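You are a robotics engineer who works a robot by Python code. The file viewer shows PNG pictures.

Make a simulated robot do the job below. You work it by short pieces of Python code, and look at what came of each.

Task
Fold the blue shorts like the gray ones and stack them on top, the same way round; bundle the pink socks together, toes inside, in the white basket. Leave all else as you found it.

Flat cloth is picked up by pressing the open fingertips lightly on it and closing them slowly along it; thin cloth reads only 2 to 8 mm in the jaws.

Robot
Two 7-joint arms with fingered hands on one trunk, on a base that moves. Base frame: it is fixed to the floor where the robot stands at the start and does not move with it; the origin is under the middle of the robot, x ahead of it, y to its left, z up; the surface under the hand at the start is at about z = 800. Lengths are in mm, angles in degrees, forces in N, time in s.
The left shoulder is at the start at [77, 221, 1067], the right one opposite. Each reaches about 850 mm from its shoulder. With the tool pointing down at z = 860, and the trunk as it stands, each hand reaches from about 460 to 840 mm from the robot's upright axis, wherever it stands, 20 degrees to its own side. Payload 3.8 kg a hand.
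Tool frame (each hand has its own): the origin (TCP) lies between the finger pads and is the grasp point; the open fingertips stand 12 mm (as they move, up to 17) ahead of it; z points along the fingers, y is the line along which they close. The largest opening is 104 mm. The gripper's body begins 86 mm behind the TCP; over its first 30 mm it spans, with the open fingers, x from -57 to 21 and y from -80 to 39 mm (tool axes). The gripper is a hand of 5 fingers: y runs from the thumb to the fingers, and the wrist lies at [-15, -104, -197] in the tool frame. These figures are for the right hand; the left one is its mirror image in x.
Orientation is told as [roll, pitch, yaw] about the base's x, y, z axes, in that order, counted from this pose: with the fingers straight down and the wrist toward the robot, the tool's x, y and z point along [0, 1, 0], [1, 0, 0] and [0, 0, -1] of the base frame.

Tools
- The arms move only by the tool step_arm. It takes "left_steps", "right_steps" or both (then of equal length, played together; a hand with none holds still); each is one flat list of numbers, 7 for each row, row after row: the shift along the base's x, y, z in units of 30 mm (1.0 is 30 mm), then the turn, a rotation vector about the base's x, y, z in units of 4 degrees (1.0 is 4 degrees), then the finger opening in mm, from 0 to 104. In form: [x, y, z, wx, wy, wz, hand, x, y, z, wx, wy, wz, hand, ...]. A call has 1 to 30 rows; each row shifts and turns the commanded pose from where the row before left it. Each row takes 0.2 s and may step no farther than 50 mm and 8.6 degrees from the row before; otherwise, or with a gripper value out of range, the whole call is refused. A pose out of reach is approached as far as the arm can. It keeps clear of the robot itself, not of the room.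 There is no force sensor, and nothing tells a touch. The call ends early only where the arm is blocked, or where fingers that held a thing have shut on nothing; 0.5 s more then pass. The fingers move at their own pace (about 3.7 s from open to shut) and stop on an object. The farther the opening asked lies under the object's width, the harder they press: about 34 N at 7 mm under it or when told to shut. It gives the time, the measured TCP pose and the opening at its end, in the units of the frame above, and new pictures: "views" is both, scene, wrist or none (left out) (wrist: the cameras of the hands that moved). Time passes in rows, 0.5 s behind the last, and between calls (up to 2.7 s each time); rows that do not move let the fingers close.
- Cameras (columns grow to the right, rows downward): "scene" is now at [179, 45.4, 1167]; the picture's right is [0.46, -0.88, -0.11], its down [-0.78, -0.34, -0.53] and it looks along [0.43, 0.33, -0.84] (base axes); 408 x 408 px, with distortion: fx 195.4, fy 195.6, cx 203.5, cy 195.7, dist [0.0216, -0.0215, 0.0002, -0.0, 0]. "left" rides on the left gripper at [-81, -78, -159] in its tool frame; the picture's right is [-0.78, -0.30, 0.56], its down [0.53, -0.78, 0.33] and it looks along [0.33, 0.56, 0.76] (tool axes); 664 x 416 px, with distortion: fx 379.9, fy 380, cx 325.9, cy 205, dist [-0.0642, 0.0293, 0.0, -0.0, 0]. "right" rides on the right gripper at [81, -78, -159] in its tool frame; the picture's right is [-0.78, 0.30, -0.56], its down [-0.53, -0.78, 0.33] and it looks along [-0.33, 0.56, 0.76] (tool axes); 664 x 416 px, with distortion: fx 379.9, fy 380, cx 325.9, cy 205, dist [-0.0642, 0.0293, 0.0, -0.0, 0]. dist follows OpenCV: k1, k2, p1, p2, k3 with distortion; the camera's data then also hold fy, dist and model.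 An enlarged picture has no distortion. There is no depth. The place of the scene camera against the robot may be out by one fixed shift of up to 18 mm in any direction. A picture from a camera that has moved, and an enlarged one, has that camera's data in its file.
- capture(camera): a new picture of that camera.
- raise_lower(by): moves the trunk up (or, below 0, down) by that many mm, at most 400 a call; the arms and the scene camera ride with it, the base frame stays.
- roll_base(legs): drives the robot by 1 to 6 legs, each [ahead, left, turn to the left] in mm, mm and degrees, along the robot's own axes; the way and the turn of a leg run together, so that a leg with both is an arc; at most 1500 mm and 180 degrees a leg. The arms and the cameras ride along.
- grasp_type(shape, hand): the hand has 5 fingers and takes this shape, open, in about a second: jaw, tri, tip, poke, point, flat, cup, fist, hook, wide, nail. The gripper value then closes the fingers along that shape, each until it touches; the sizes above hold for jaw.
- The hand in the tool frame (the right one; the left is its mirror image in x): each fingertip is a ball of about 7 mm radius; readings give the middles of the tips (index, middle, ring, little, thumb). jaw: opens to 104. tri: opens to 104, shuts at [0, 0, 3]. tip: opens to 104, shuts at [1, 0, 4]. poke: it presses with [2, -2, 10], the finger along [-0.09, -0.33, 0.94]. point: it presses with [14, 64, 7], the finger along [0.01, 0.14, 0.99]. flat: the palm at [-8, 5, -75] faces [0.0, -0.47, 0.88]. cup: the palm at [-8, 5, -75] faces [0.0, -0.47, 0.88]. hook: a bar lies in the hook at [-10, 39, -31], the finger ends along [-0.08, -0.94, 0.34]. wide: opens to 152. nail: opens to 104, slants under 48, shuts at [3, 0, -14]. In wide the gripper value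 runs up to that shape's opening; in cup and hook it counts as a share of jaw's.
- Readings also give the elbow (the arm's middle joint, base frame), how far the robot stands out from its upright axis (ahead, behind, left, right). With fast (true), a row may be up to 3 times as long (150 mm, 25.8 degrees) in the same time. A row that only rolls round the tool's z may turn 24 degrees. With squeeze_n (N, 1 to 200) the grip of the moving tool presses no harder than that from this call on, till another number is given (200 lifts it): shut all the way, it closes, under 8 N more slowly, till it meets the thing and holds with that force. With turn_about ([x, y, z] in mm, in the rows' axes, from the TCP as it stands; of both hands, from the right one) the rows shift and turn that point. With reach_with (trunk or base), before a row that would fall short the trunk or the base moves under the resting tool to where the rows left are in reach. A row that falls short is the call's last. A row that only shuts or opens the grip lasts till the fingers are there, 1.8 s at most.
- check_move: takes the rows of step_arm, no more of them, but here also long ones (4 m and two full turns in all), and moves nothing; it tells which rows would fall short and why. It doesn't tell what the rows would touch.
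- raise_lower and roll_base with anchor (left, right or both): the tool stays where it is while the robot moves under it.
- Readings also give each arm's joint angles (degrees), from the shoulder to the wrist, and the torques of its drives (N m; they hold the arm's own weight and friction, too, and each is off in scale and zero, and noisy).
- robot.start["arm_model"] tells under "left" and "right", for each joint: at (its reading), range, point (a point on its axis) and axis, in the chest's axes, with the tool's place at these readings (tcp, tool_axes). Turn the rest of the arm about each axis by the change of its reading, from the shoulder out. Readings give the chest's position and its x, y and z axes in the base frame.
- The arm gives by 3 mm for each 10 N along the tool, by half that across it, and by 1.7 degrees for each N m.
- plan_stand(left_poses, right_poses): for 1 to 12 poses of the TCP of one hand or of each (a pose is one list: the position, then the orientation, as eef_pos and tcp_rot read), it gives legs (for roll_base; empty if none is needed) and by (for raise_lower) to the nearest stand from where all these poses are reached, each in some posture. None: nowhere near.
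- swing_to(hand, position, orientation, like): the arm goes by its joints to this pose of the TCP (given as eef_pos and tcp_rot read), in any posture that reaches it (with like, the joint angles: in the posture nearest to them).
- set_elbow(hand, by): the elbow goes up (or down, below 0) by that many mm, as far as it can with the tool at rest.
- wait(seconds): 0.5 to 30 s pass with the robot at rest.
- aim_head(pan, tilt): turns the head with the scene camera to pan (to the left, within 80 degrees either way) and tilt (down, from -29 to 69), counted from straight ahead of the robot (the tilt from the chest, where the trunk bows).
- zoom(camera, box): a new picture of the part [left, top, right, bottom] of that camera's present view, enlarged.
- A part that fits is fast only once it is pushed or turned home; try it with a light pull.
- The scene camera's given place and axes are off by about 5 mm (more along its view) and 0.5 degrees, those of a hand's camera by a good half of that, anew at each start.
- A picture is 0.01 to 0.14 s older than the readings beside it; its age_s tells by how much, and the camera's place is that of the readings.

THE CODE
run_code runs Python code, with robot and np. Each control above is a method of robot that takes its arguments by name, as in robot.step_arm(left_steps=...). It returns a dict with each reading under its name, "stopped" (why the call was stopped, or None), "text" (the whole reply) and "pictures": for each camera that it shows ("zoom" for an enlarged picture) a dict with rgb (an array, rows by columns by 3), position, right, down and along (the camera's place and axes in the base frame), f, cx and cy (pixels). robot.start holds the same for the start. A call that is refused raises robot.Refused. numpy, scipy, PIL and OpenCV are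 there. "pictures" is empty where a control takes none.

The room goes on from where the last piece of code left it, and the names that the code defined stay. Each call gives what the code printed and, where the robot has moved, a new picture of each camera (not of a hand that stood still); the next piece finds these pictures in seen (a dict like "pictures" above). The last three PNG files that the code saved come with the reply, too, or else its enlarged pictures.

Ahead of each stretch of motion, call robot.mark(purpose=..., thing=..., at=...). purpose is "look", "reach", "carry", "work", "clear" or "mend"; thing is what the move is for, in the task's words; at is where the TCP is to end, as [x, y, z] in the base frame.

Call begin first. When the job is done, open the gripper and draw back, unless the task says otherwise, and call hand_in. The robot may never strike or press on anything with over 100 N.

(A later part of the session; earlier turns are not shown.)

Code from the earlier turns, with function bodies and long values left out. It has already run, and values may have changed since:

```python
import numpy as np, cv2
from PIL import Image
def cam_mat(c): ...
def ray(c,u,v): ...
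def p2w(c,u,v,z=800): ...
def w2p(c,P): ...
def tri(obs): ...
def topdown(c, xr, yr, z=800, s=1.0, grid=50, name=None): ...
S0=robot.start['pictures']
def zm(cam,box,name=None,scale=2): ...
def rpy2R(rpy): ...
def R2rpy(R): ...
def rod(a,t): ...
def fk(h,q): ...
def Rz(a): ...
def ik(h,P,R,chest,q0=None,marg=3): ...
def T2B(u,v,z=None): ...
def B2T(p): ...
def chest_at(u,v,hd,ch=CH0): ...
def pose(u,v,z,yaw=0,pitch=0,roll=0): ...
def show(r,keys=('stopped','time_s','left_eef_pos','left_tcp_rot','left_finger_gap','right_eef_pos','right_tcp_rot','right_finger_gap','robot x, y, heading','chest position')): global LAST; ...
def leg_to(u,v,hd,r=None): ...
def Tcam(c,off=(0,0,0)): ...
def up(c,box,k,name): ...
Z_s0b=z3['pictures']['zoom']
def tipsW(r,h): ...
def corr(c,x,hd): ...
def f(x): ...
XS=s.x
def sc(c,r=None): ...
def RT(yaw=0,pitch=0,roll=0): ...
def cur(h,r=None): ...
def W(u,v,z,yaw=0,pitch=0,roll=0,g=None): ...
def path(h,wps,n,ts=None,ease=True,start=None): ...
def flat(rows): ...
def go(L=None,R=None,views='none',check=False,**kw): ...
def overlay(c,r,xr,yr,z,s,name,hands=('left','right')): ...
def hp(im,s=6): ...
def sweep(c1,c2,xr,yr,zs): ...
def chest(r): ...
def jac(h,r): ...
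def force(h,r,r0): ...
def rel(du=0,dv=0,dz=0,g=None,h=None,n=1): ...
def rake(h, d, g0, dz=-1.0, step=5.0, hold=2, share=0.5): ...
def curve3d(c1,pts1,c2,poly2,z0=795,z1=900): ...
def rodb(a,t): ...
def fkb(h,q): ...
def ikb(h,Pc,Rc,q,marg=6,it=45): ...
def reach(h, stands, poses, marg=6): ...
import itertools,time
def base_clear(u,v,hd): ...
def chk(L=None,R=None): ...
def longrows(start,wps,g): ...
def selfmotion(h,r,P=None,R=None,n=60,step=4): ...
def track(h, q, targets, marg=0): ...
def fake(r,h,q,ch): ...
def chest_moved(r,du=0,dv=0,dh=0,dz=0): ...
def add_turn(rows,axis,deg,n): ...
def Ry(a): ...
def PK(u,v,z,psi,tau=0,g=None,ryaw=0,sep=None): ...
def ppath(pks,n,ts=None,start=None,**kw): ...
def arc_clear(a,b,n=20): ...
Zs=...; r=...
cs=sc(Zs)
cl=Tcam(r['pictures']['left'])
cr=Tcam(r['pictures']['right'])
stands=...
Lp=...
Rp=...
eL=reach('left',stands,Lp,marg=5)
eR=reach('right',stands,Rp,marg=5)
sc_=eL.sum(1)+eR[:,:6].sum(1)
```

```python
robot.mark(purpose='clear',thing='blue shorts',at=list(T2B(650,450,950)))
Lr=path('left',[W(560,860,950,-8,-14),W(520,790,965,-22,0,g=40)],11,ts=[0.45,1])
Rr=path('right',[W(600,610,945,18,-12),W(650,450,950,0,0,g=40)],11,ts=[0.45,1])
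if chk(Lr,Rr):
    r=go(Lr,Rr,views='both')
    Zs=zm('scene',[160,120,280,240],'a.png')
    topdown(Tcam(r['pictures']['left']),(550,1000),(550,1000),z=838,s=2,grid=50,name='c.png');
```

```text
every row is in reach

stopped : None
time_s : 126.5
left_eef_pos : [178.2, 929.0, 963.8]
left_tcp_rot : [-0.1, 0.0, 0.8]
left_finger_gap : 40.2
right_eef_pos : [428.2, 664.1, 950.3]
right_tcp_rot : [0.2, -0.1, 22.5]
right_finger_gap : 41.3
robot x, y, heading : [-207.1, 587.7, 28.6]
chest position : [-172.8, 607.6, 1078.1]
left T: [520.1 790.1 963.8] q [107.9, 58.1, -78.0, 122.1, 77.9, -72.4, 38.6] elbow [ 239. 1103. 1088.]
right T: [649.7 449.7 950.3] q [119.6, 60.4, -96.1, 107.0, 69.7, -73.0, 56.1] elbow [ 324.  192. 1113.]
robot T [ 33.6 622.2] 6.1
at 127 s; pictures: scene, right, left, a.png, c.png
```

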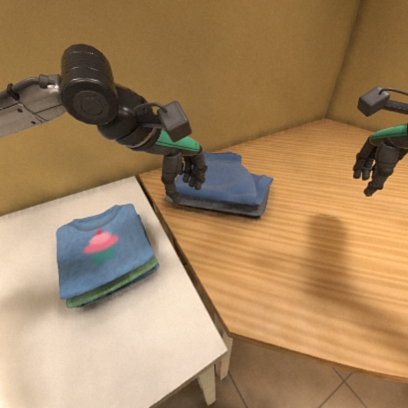

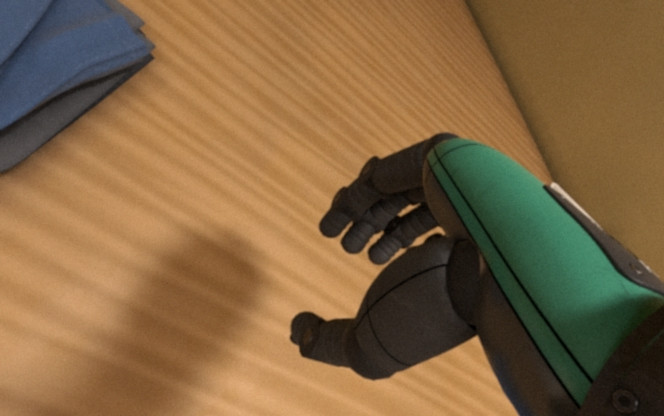

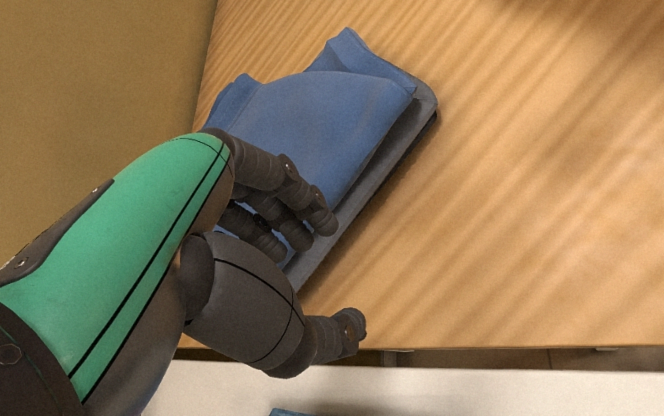

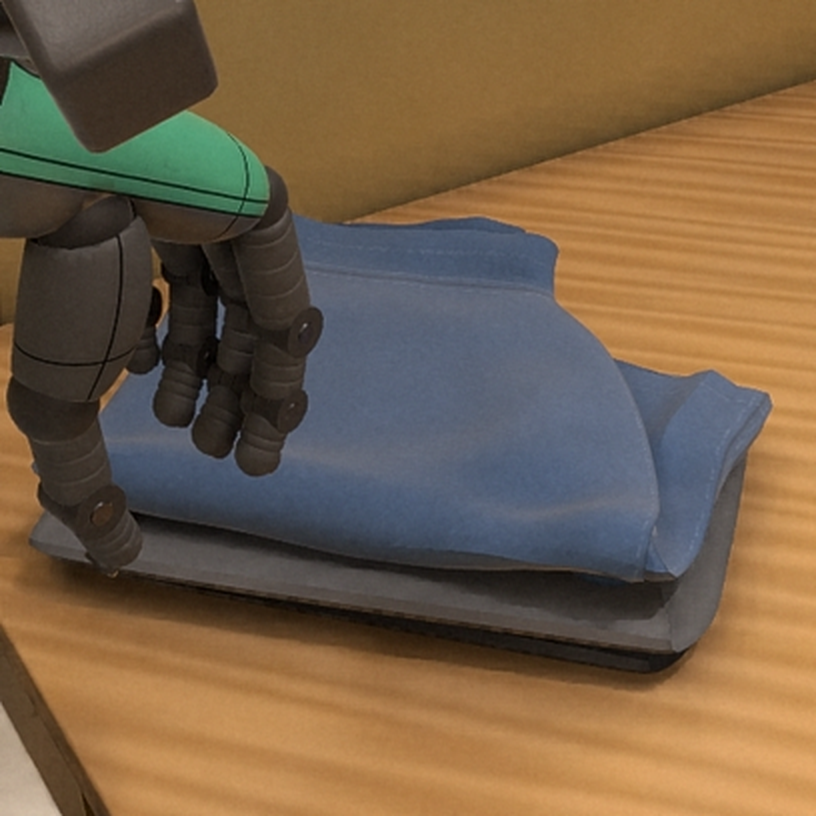

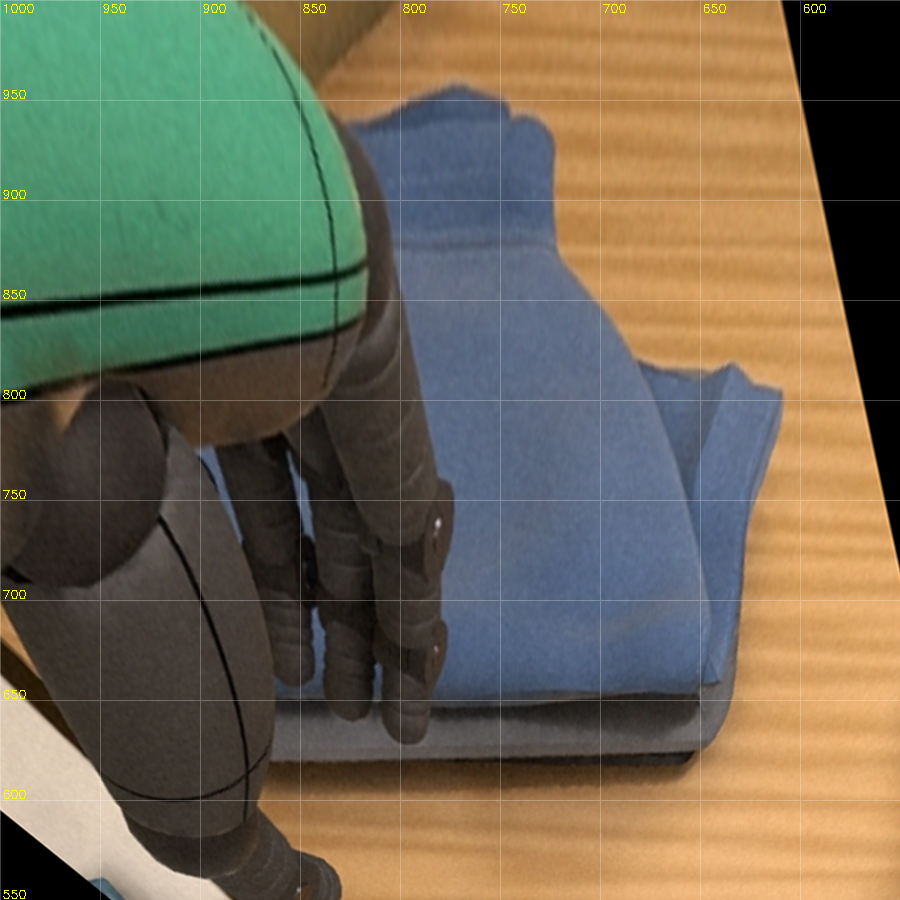

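```python
za=zm('right',[0,0,200,180],'a.png',2);zb=zm('left',[280,10,460,170],'b.png',2);zc=zm('scene',[225,165,285,225],'c.png')
```

```text
at 127 s; pictures: a.png, b.png, c.png
```

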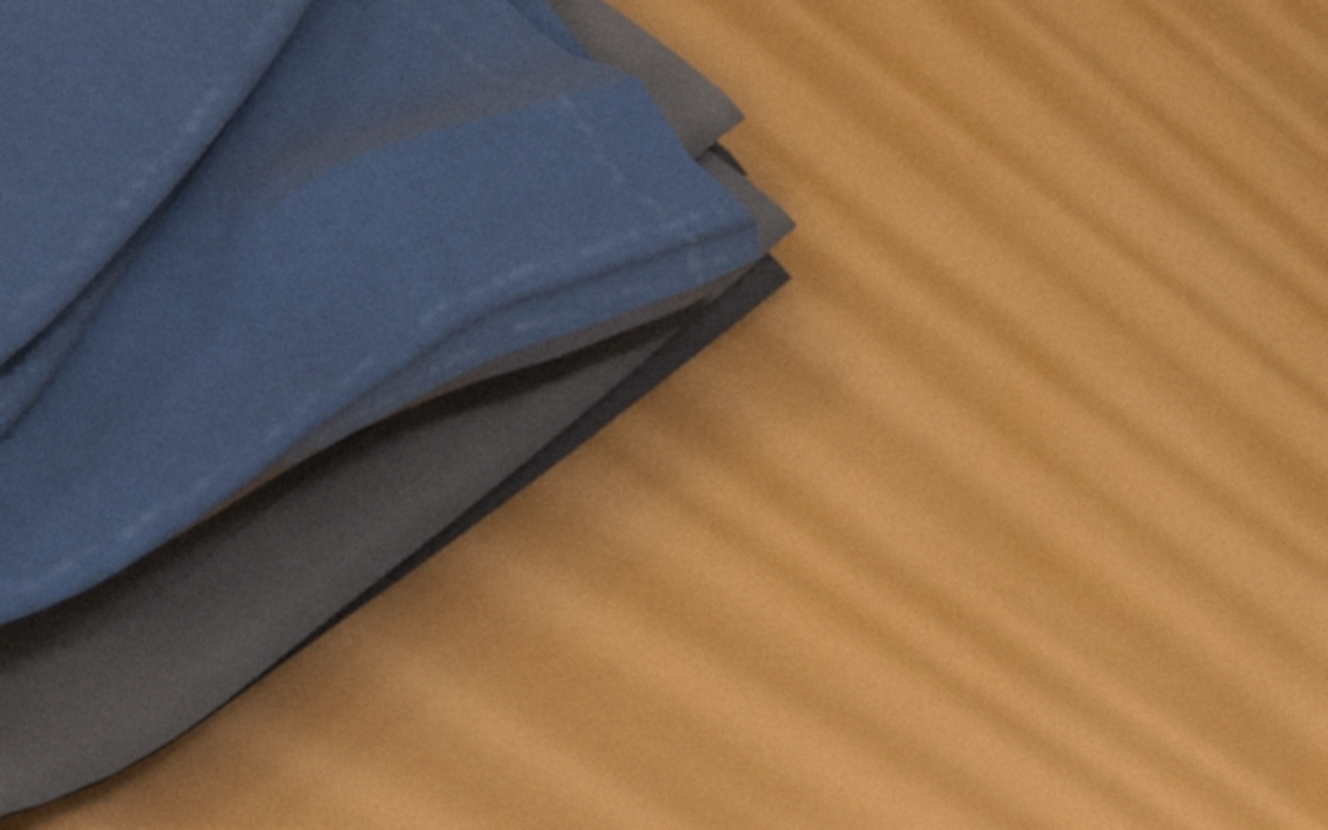

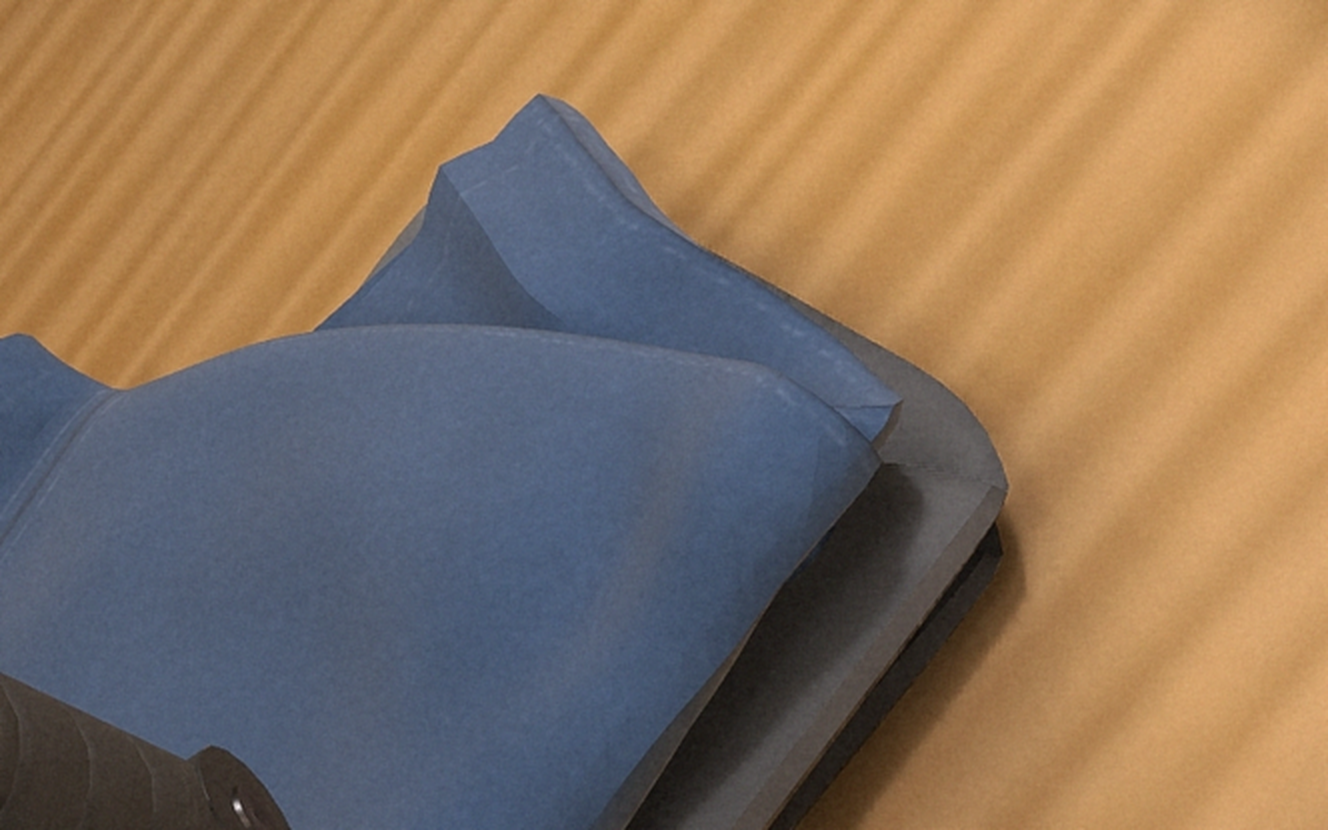

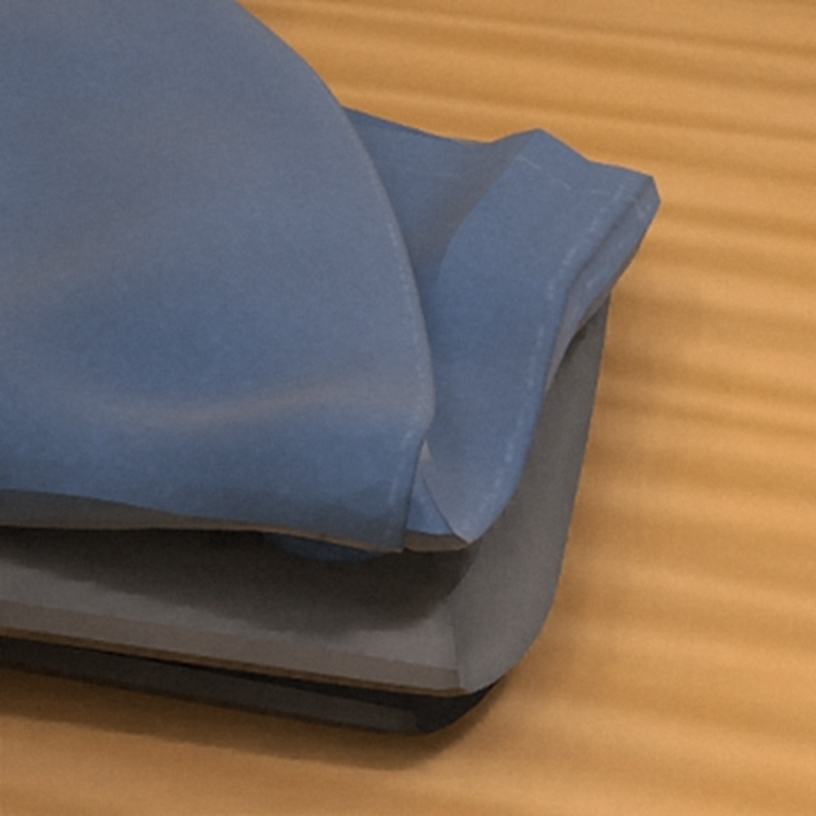

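```python
def handcam(h,w):
    base=S0[h]; p,R=cur(h,robot.start); d={k:v for k,v in base.items() if k!='rgb'}
    M=w[1]@R.T
    d['position']=w[0]+M@(np.array(base['position'])-p)
    for k in('right','down','along'): d[k]=M@np.array(base[k])
    return Tcam(d)
for w in (W(770,505,852,72,-32),W(760,510,850,80,-35),W(750,520,848,88,-38)):
    c=handcam('right',w); print(c['position'].round(),w2p(c,[[650,640,830],[740,625,830],[820,615,830],[900,730,835]]).round().tolist())
    chk(None,path('right',[w],14))
```

```text
[647. 387. 946.] [[94.0, 79.0], [224.0, 155.0], [311.0, 205.0], [340.0, 164.0]]
every row is in reach

[653. 371. 936.] [[139.0, 102.0], [252.0, 177.0], [335.0, 230.0], [365.0, 198.0]]
every row is in reach

[664. 363. 926.] [[174.0, 128.0], [278.0, 203.0], [359.0, 260.0], [391.0, 234.0]]
Traceback (most recent call last):
  File "code75", line 10, in <module>
    chk(None,path('right',[w],14))
             ~~~~^^^^^^^^^^^^^^^^
  File "code13", line 25, in path
    assert np.linalg.norm(dp)<49.5 and np.linalg.norm(dw)<8.5,(h,i,np.linalg.norm(dp),np.linalg.norm(dw))
           ^^^^^^^^^^^^^^^^^^^^^^^^^^^^^^^^^^^^^^^^^^^^^^^^^^
AssertionError: ('right', 6, np.float64(14.57531379201716), np.float64(8.604266849643484))
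at 127 s; pictures: scene
```

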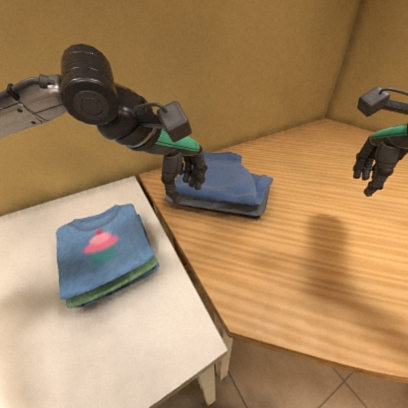

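```python
w=W(775,512,846,76,-42)
Rr=path('right',[w],16)
if chk(None,Rr):
    robot.mark(purpose='look',thing='blue shorts',at=list(w[0]))
    r=go(None,Rr,views='wrist')
    c=Tcam(r['pictures']['right']); q=w2p(c,[[640,640,830],[830,615,830]]); print(q)
    za=zm('right',[90,80,370,300],'a.png',2)
```

```text
right hand would fall short: row 16 (row 16: the arm is stretched; short by 3.0 mm and 1.0 degrees; the last pose is in reach with the trunk moved by -100.0 mm; with reach_with the robot looks for a place from which the rows are in reach)
at 127 s; pictures: scene
```

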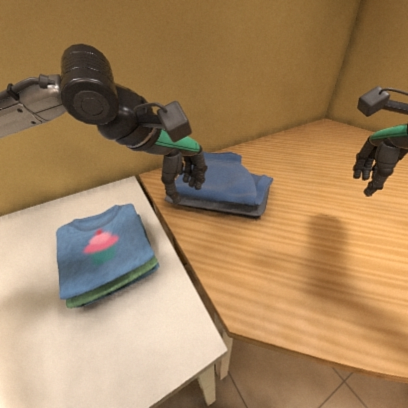

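```python
w=W(762,515,846,74,-41)
Rr=path('right',[w],16)
if chk(None,Rr):
    robot.mark(purpose='look',thing='blue shorts',at=list(w[0]))
    r=go(None,Rr,views='wrist')
    c=Tcam(r['pictures']['right']); q=w2p(c,[[640,640,830],[830,615,830]]); print(q)
    za=zm('right',[90,80,370,300],'a.png',2)
```

```text
every row is in reach

stopped : None
time_s : 130.2
left_eef_pos : [178.6, 929.2, 964.7]
left_tcp_rot : [-0.1, 0.0, 0.8]
left_finger_gap : 40.2
right_eef_pos : [506.8, 767.9, 845.9]
right_tcp_rot : [0.1, -40.9, 96.3]
right_finger_gap : 41.3
robot x, y, heading : [-207.1, 587.7, 28.6]
chest position : [-171.8, 608.1, 1075.5]
left T: [520.6 790.1 964.7] q [110.3, 58.3, -79.9, 122.0, 78.9, -71.8, 38.7] elbow [ 239. 1102. 1092.]
right T: [762.1 515.5 845.9] q [78.9, 32.1, -56.0, 36.5, 140.9, -67.6, -90.9] elbow [393. 305. 972.]
robot T [ 33.6 622.2] 6.1
[[ 88.67194271  96.9653517 ]
 [326.16441257 235.54656261]]
at 130 s; pictures: scene, right, a.png
```

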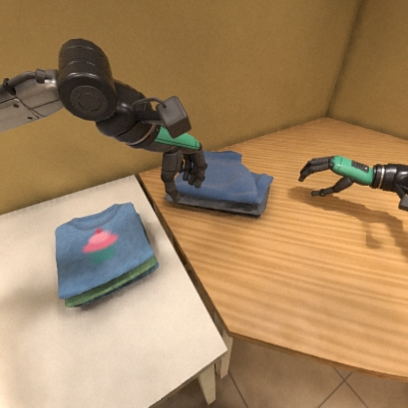

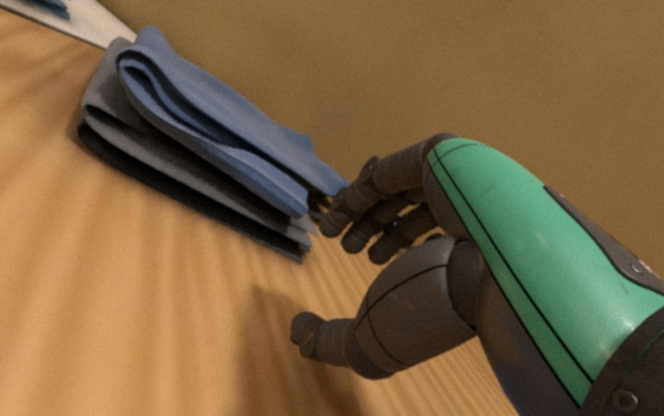

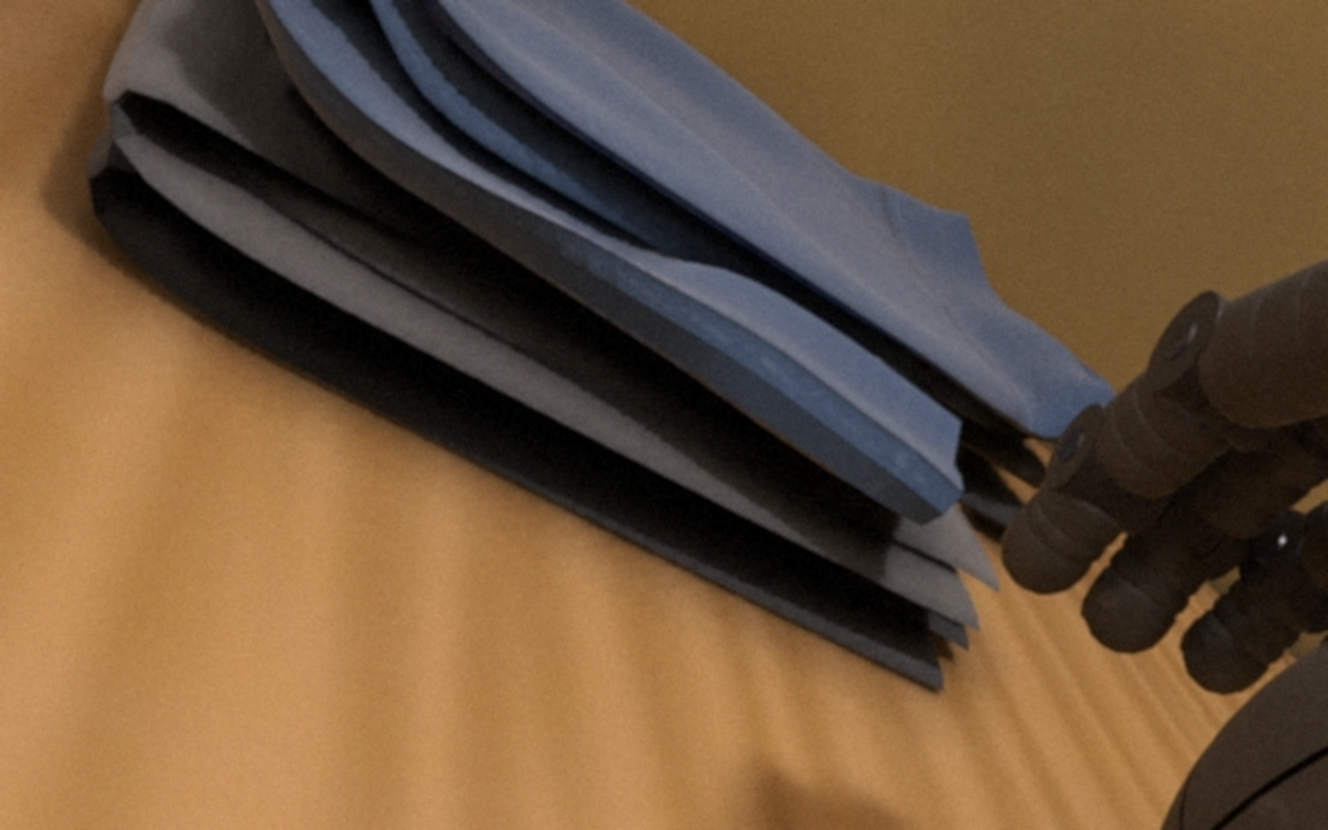

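```python
def bright(c,name,gam=0.45,scale=2,rot=0):
    im=cv2.GaussianBlur(c['rgb'].astype(np.float32)/255,(0,0),1.0)**gam
    im=Image.fromarray((im*255).clip(0,255).astype('uint8')).resize((c['rgb'].shape[1]*scale,c['rgb'].shape[0]*scale),Image.LANCZOS)
    if rot: im=im.rotate(rot,expand=True)
    im.save(name)
za=zm('right',[70,20,230,170]); bright(za,'a.png')
zb=zm('right',[170,110,340,270]); bright(zb,'b.png')
cr=Tcam(r['pictures']['right'])
```

```text
at 130 s; pictures: a.png, b.png
```

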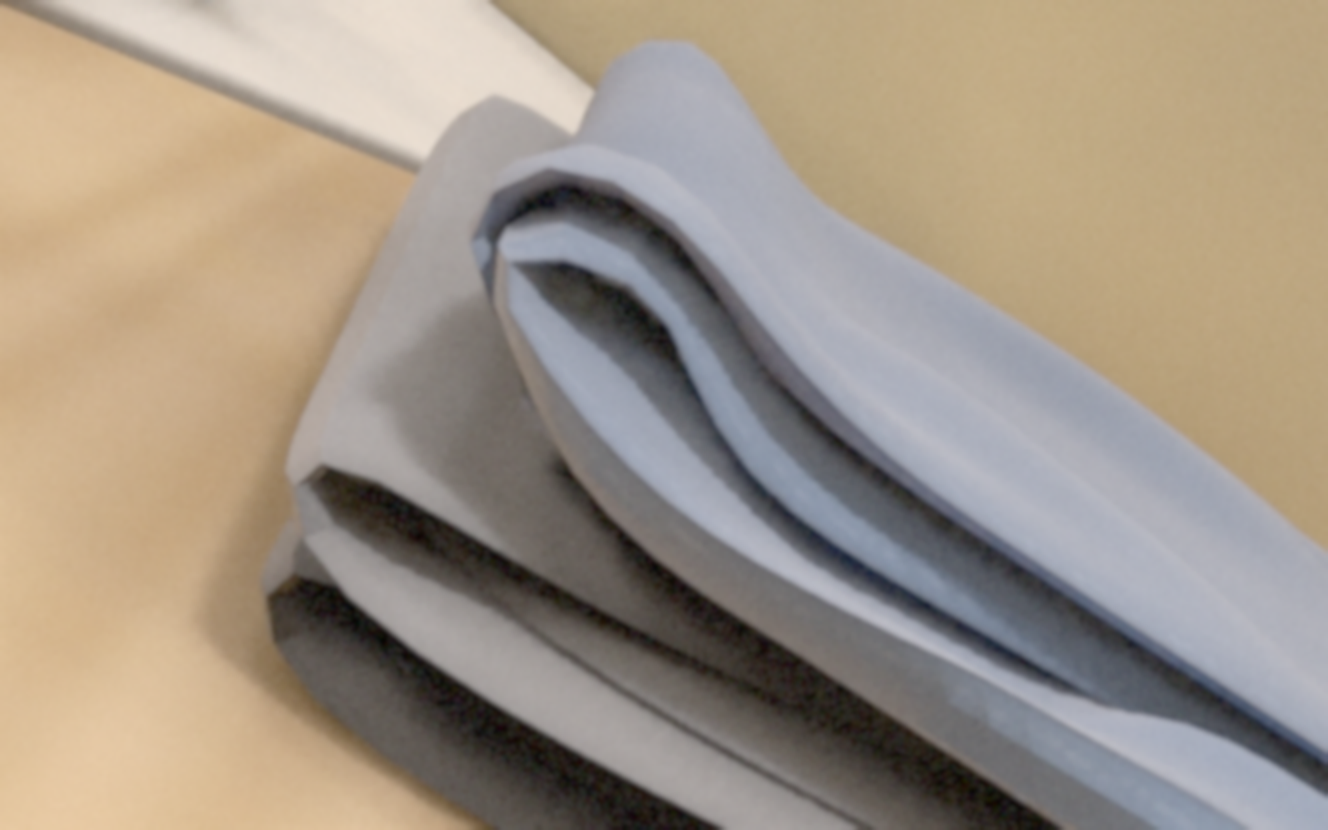

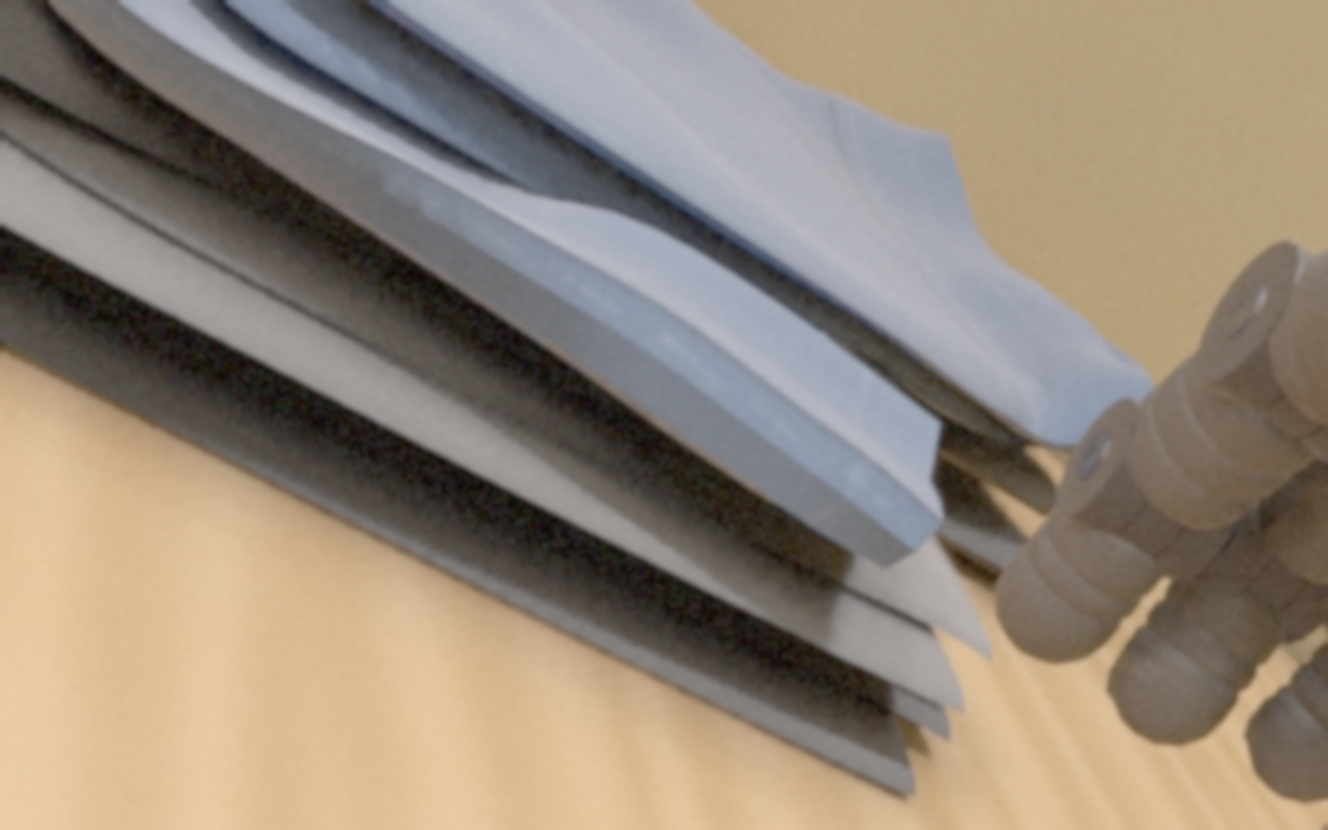

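```python
robot.mark(purpose='mend',thing='blue shorts',at=list(T2B(667,690,842)))
Lr=path('left',[W(610,865,925,-6,-8),W(668,893,878,0,-12,g=44)],16,ts=[0.55,1])
Rr=path('right',[W(720,560,890,50,-30),W(668,660,895,12,-15),W(665,690,878,0,-12,g=44)],16,ts=[0.35,0.8,1])
if chk(Lr,Rr):
    r=go(Lr,Rr,views='both'); ra=r
    overlay(Tcam(r['pictures']['left']),r,(570,800),(760,990),845,3.6,'a.png')
    overlay(Tcam(r['pictures']['right']),r,(570,800),(590,820),845,3.6,'b.png')
```

```text
every row is in reach

stopped : None
time_s : 134.7
left_eef_pos : [275.0, 1080.5, 877.6]
left_tcp_rot : [0.1, -12.0, 22.5]
left_finger_gap : 43.4
right_eef_pos : [351.3, 890.7, 878.0]
right_tcp_rot : [-0.1, -12.0, 22.6]
right_finger_gap : 43.0
robot x, y, heading : [-207.1, 587.7, 28.6]
chest position : [-171.7, 608.2, 1075.1]
left T: [667.6 893.  877.6] q [98.3, 55.4, -86.0, 101.4, 50.5, -54.6, 51.5] elbow [ 253. 1094. 1050.]
right T: [665.4 688.5 878. ] q [99.9, 22.3, -88.2, 94.1, 38.2, -81.3, 81.4] elbow [ 425.  359. 1048.]
robot T [ 33.6 622.2] 6.1
at 135 s; pictures: scene, right, left, a.png, b.png
```

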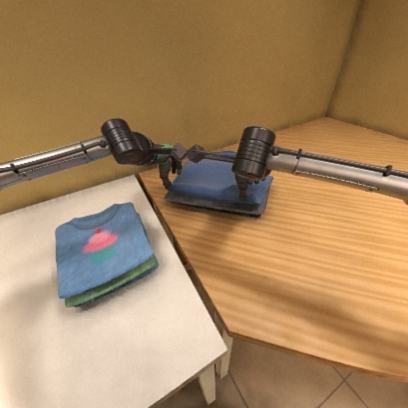

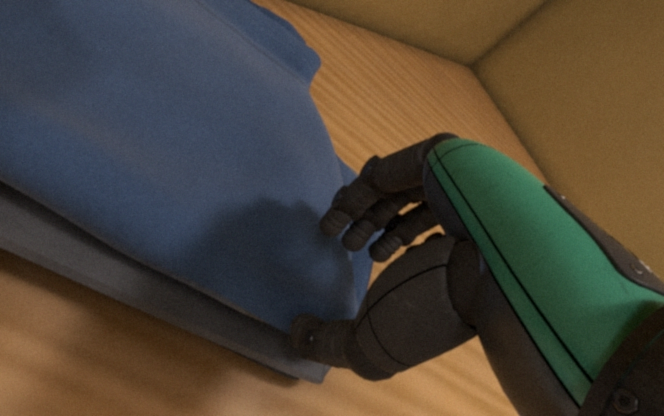

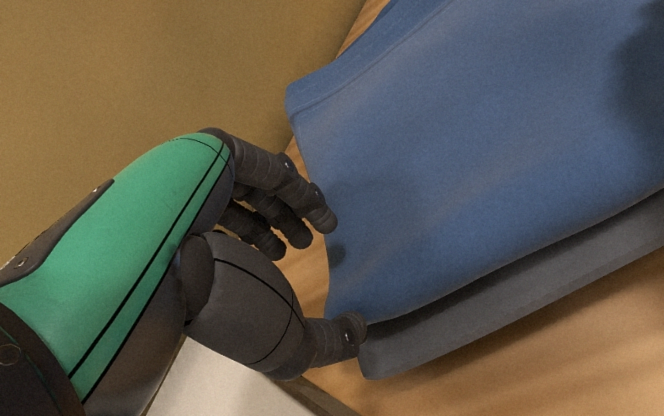

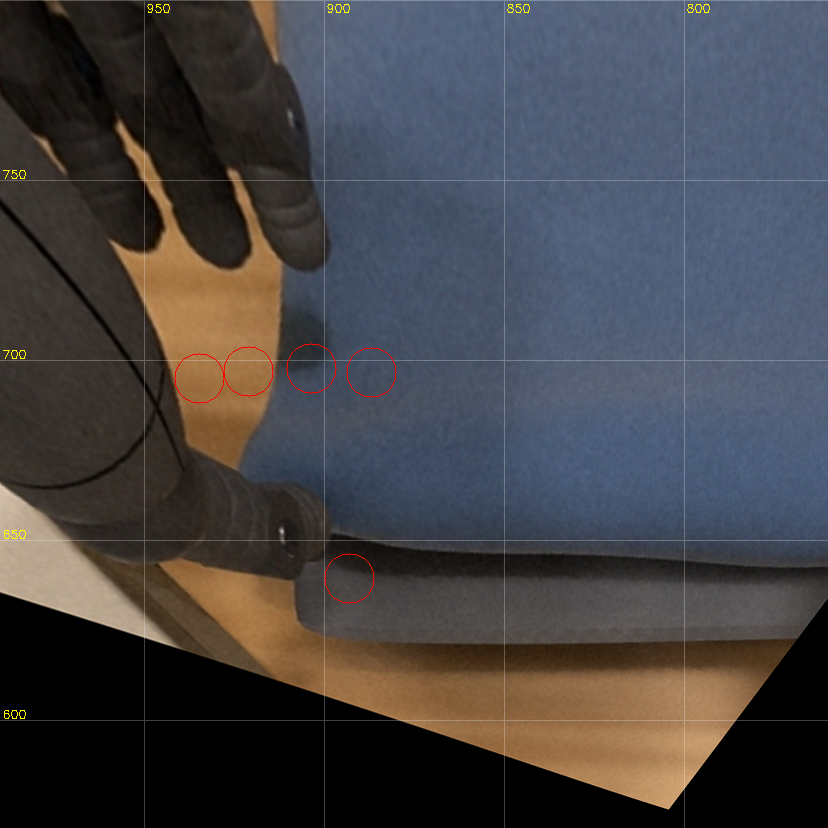

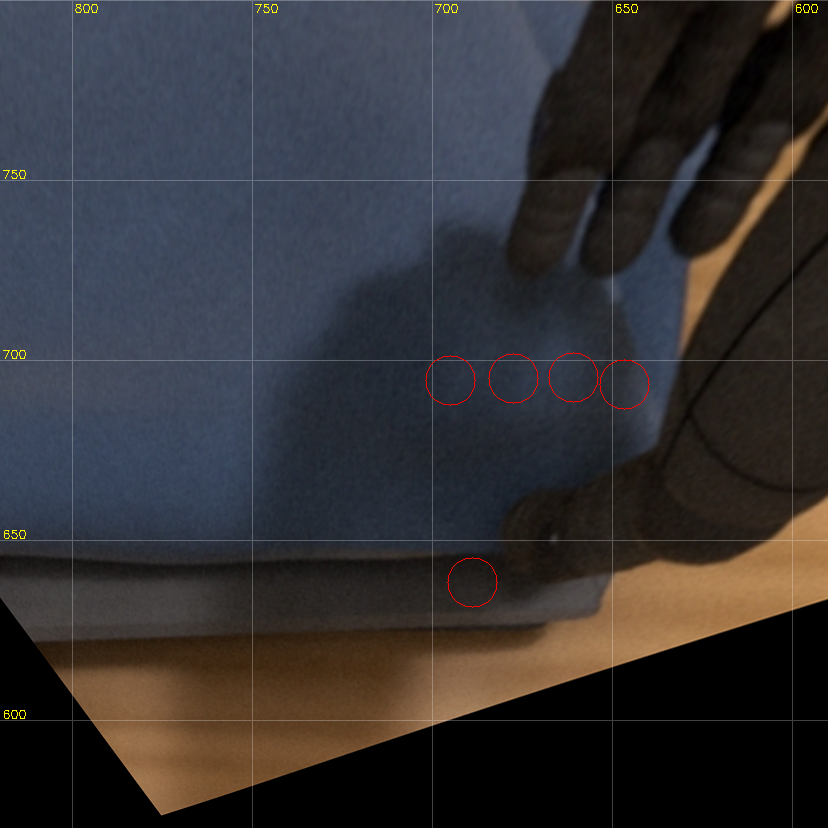

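```python
Lr=path('left',[W(668,890,843,-6,-13)],5); Rr=path('right',[W(665,688,843,3,-13)],5)
Lr+=rake('left',(1,0),44,dz=0,share=0.36,hold=5); Rr+=rake('right',(1,0),44,dz=0,share=0.36,hold=5)
rd=go(Lr,Rr)
for h in('left','right'): print(h,force(h,rd,ra),rd[h+'_fingertips'])
zm('left',[230,170,480,400],'a.png',1);zm('right',[200,170,450,416],'b.png',1);
```

```text
stopped : None
time_s : 138.4
left_eef_pos : [288.4, 1082.6, 845.4]
left_tcp_rot : [0.0, -13.2, 16.8]
left_finger_gap : 10.8
right_eef_pos : [363.6, 894.8, 848.2]
right_tcp_rot : [0.1, -13.3, 25.5]
right_finger_gap : 15.0
robot x, y, heading : [-207.1, 587.7, 28.6]
chest position : [-173.3, 607.2, 1075.6]
left T: [680.7 889.8 845.4] q [95.7, 54.0, -88.3, 96.5, 51.3, -45.2, 45.9] elbow [ 257. 1091. 1040.]
right T: [678.3 687.5 848.2] q [96.5, 23.0, -89.5, 92.0, 34.1, -75.0, 80.1] elbow [ 422.  355. 1031.]
robot T [ 33.6 622.2] 6.1
left [0.1 1.2 3.3] [[-4.4, 17.1, 5.5], [11.1, 15.0, 3.5], [28.5, 9.5, 0.8], [43.2, 10.2, -11.3], [-2.8, -1.0, -2.0]]
right [-0.9 -3.   8.4] [[13.8, 17.0, 4.0], [-9.5, 16.0, 4.6], [-28.2, 13.7, 0.6], [-41.9, 12.2, -11.8], [8.2, -2.1, -2.0]]
at 139 s; pictures: scene, right, left, a.png, b.png
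```

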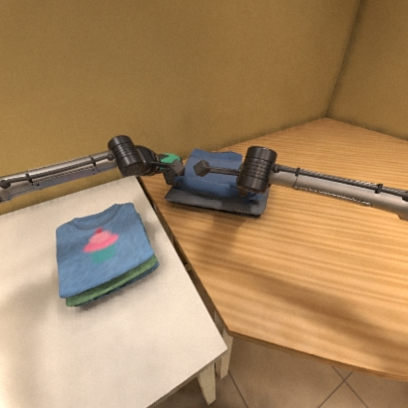

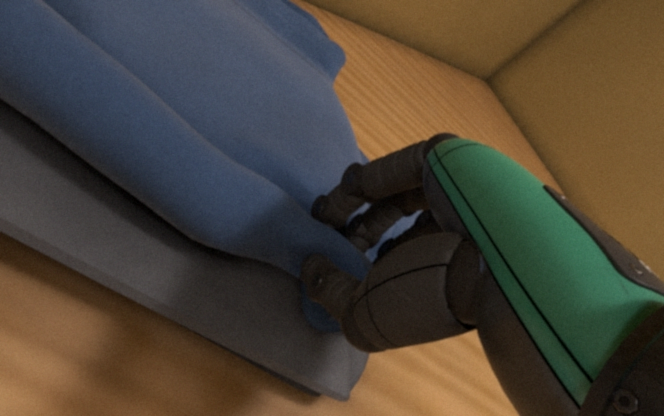

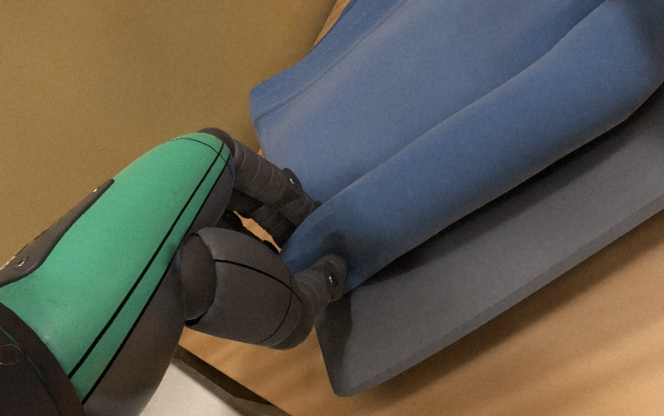

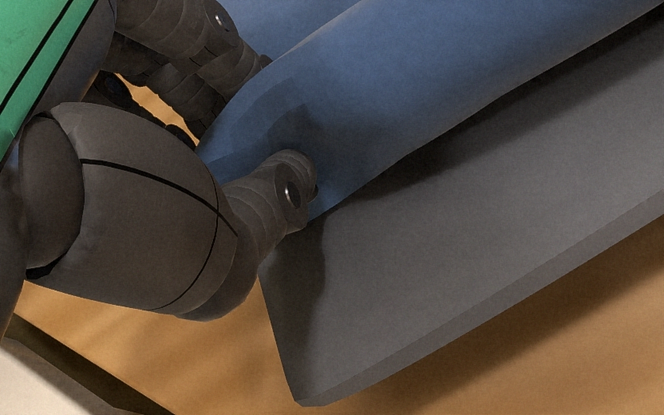

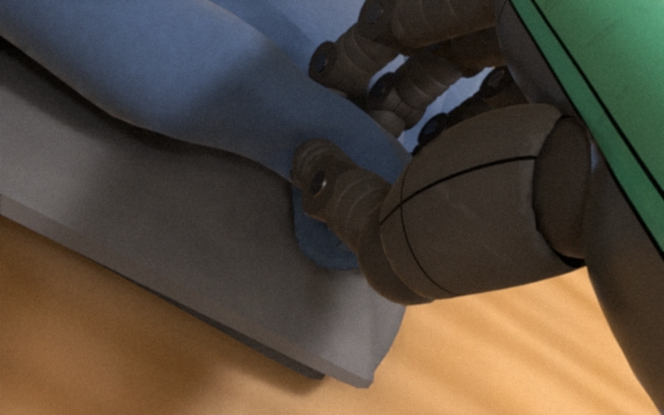

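```python
def two(u,v,z,pit,sep=207,yl=-6,yr=3,g=None): return W(u+1,v+sep/2,z,yl,pit,g=g),W(u-1,v-sep/2,z,yr,pit,g=g)
pks=[two(690,789,880,-12,204),two(745,788,955,-12),two(812,787,1025,-14)]
Lr,Rr=ppath(pks,12)
if chk(Lr,Rr):
    r=go(Lr,Rr,views='both')
    Zs=zm('scene',[160,90,290,220],'a.png')
```

```text
every row is in reach

stopped : None
time_s : 145.4
left_eef_pos : [412.2, 1134.0, 1022.6]
left_tcp_rot : [-0.1, -14.0, 16.5]
left_finger_gap : 7.3
right_eef_pos : [488.3, 943.3, 1018.9]
right_tcp_rot : [0.1, -13.6, 25.6]
right_finger_gap : 4.5
robot x, y, heading : [-207.1, 587.7, 28.6]
chest position : [-171.9, 608.2, 1076.5]
left T: [ 814.8  889.9 1022.6] q [110.8, 23.8, -78.4, 44.6, 76.2, -54.4, 10.1] elbow [ 353.  972. 1108.]
right T: [ 812.1  684.6 1018.9] q [111.2, 4.3, -78.8, 44.3, 51.6, -66.5, 46.7] elbow [ 424.  450. 1112.]
robot T [ 33.6 622.2] 6.1
at 146 s; pictures: scene, right, left, a.png
```

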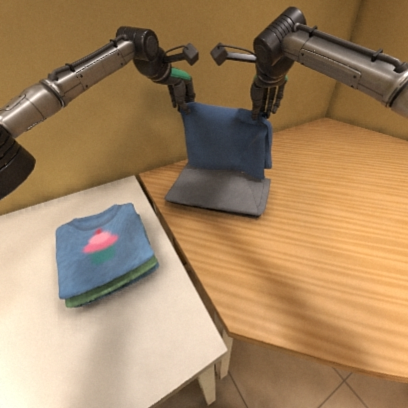

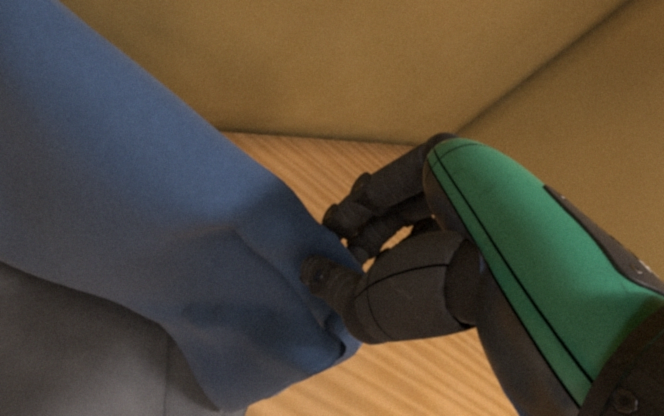

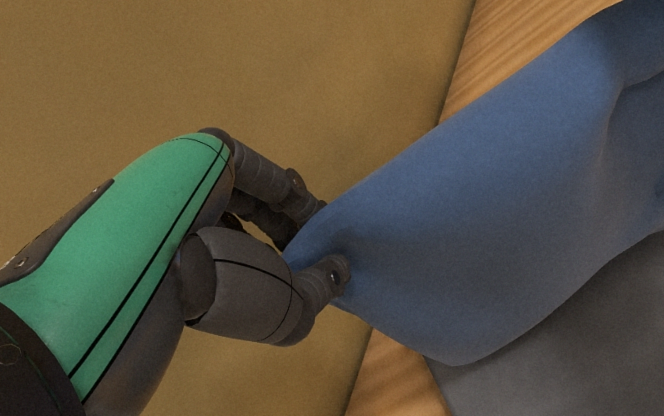

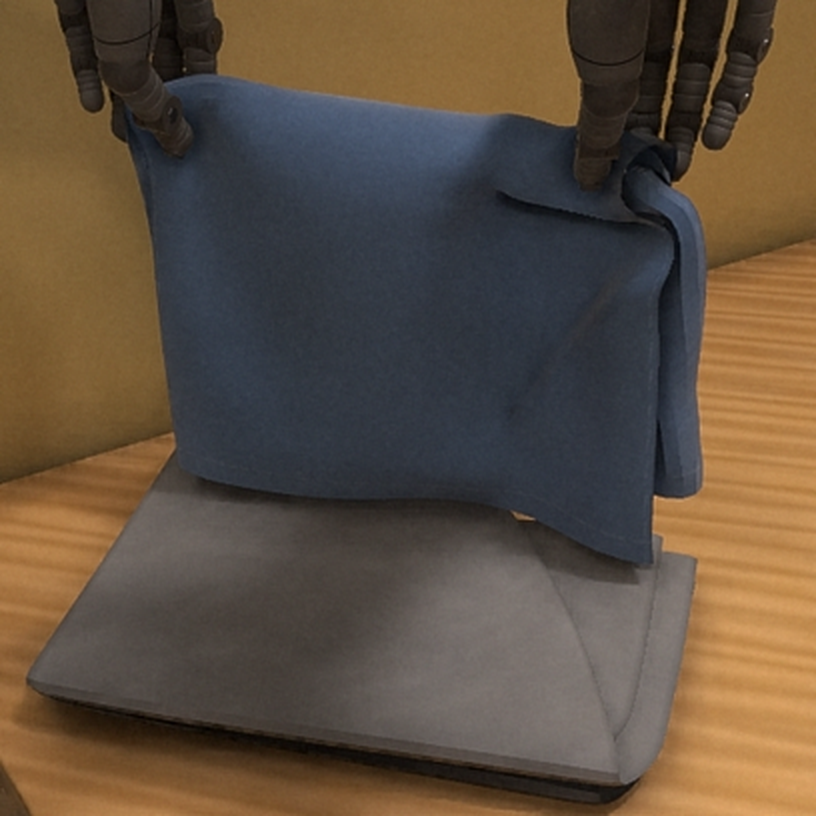

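```python
cs=sc(Zs); cl=Tcam(r['pictures']['left']); cr=Tcam(r['pictures']['right'])
P,res=tri([(cs,650/2,566/2),(cr,222,412)]); print('corner',P.round(),np.round(res,1))
hem=np.array([(180,470),(250,487),(330,500),(420,500),(510,508),(560,527),(610,552),(650,566)])/2
print(curve3d(cr,[(0,262),(50,280),(110,303),(160,322),(185,360),(205,392)],cs,hem,800,920))
print(curve3d(cl,[(450,366),(480,358),(550,310),(610,260),(660,232)],cs,hem,800,920))
zb=zm('right',[150,200,400,416]); bright(zb,'a.png',0.6)
zc=zm('scene',[225,95,285,195],'b.png')
```

```text
corner [791. 641. 834.] [2.4 2.4]
[[8.14e+02 8.37e+02 8.35e+02 2.00e-01]
 [8.21e+02 8.04e+02 8.32e+02 3.00e-01]
 [8.26e+02 7.59e+02 8.33e+02 5.00e-01]
 [8.34e+02 7.18e+02 8.29e+02 1.00e-01]
 [8.16e+02 6.84e+02 8.30e+02 1.00e-01]
 [8.01e+02 6.57e+02 8.29e+02 2.00e-01]]
[[8.21e+02 9.05e+02 8.37e+02 1.00e-01]
 [8.14e+02 8.79e+02 8.38e+02 2.00e-01]
 [8.22e+02 8.13e+02 8.30e+02 1.00e-01]
 [8.30e+02 7.55e+02 8.31e+02 1.00e-01]
 [8.27e+02 7.18e+02 8.34e+02 3.00e-01]]
at 146 s; pictures: a.png, b.png
```

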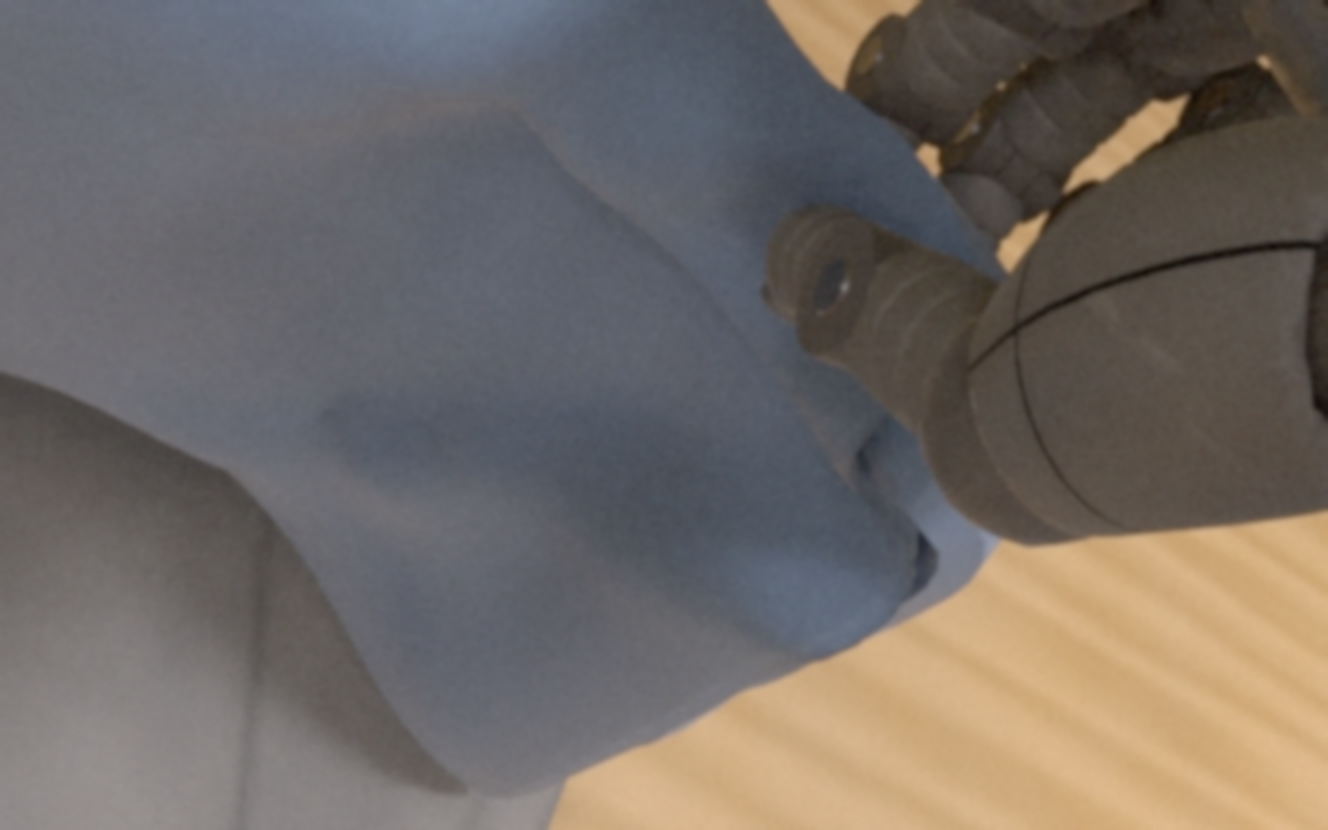

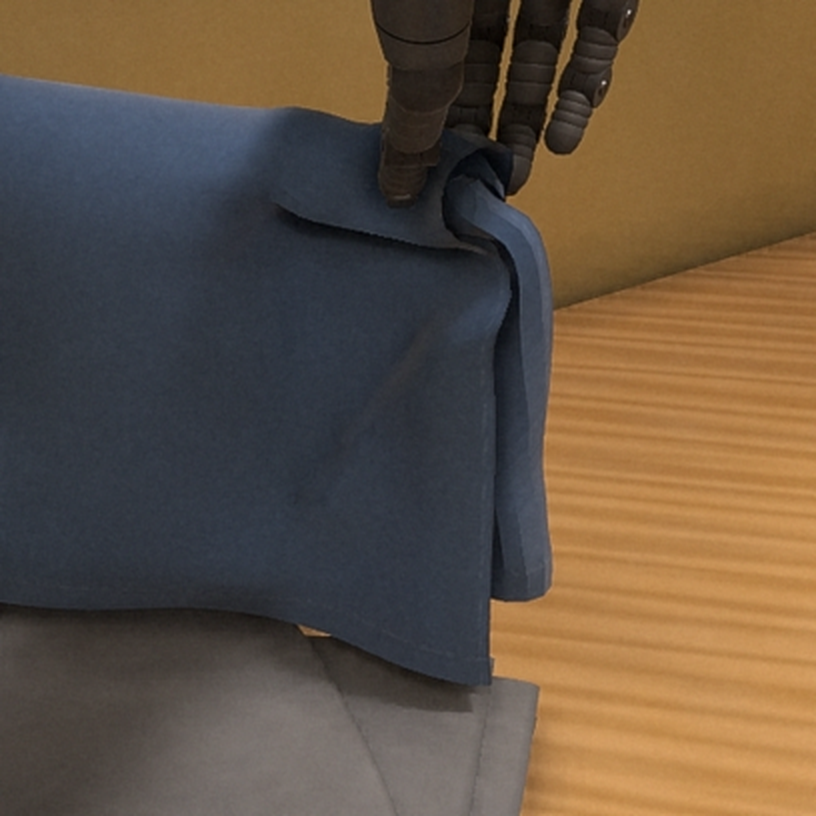

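```python
for uR,pit in ((888,-34),(882,-36),(876,-38)):
    Lr=path('left',[W(850,889,1034,4,-26)],8); Rr=path('right',[W(uR,685,1034,12,pit)],8)
    if chk(Lr,Rr): break
r=go(Lr,Rr,views='both')
Zs=zm('scene',[160,90,290,220],'a.png')
```

```text
every row is in reach

stopped : None
time_s : 148.3
left_eef_pos : [444.5, 1146.2, 1033.9]
left_tcp_rot : [0.2, -25.9, 26.3]
left_finger_gap : 7.3
right_eef_pos : [557.7, 973.3, 1034.1]
right_tcp_rot : [-0.2, -33.8, 34.6]
right_finger_gap : 3.8
robot x, y, heading : [-207.1, 587.7, 28.6]
chest position : [-171.9, 608.4, 1076.0]
left T: [ 849.3  888.8 1033.9] q [111.7, 23.4, -86.0, 48.7, 60.0, -43.6, 34.3] elbow [ 353.  970. 1108.]
right T: [ 887.7  685.8 1034.1] q [107.4, 4.1, -79.6, 36.6, 41.0, -38.6, 44.8] elbow [ 426.  451. 1091.]
robot T [ 33.6 622.2] 6.1
at 149 s; pictures: scene, right, left, a.png
```

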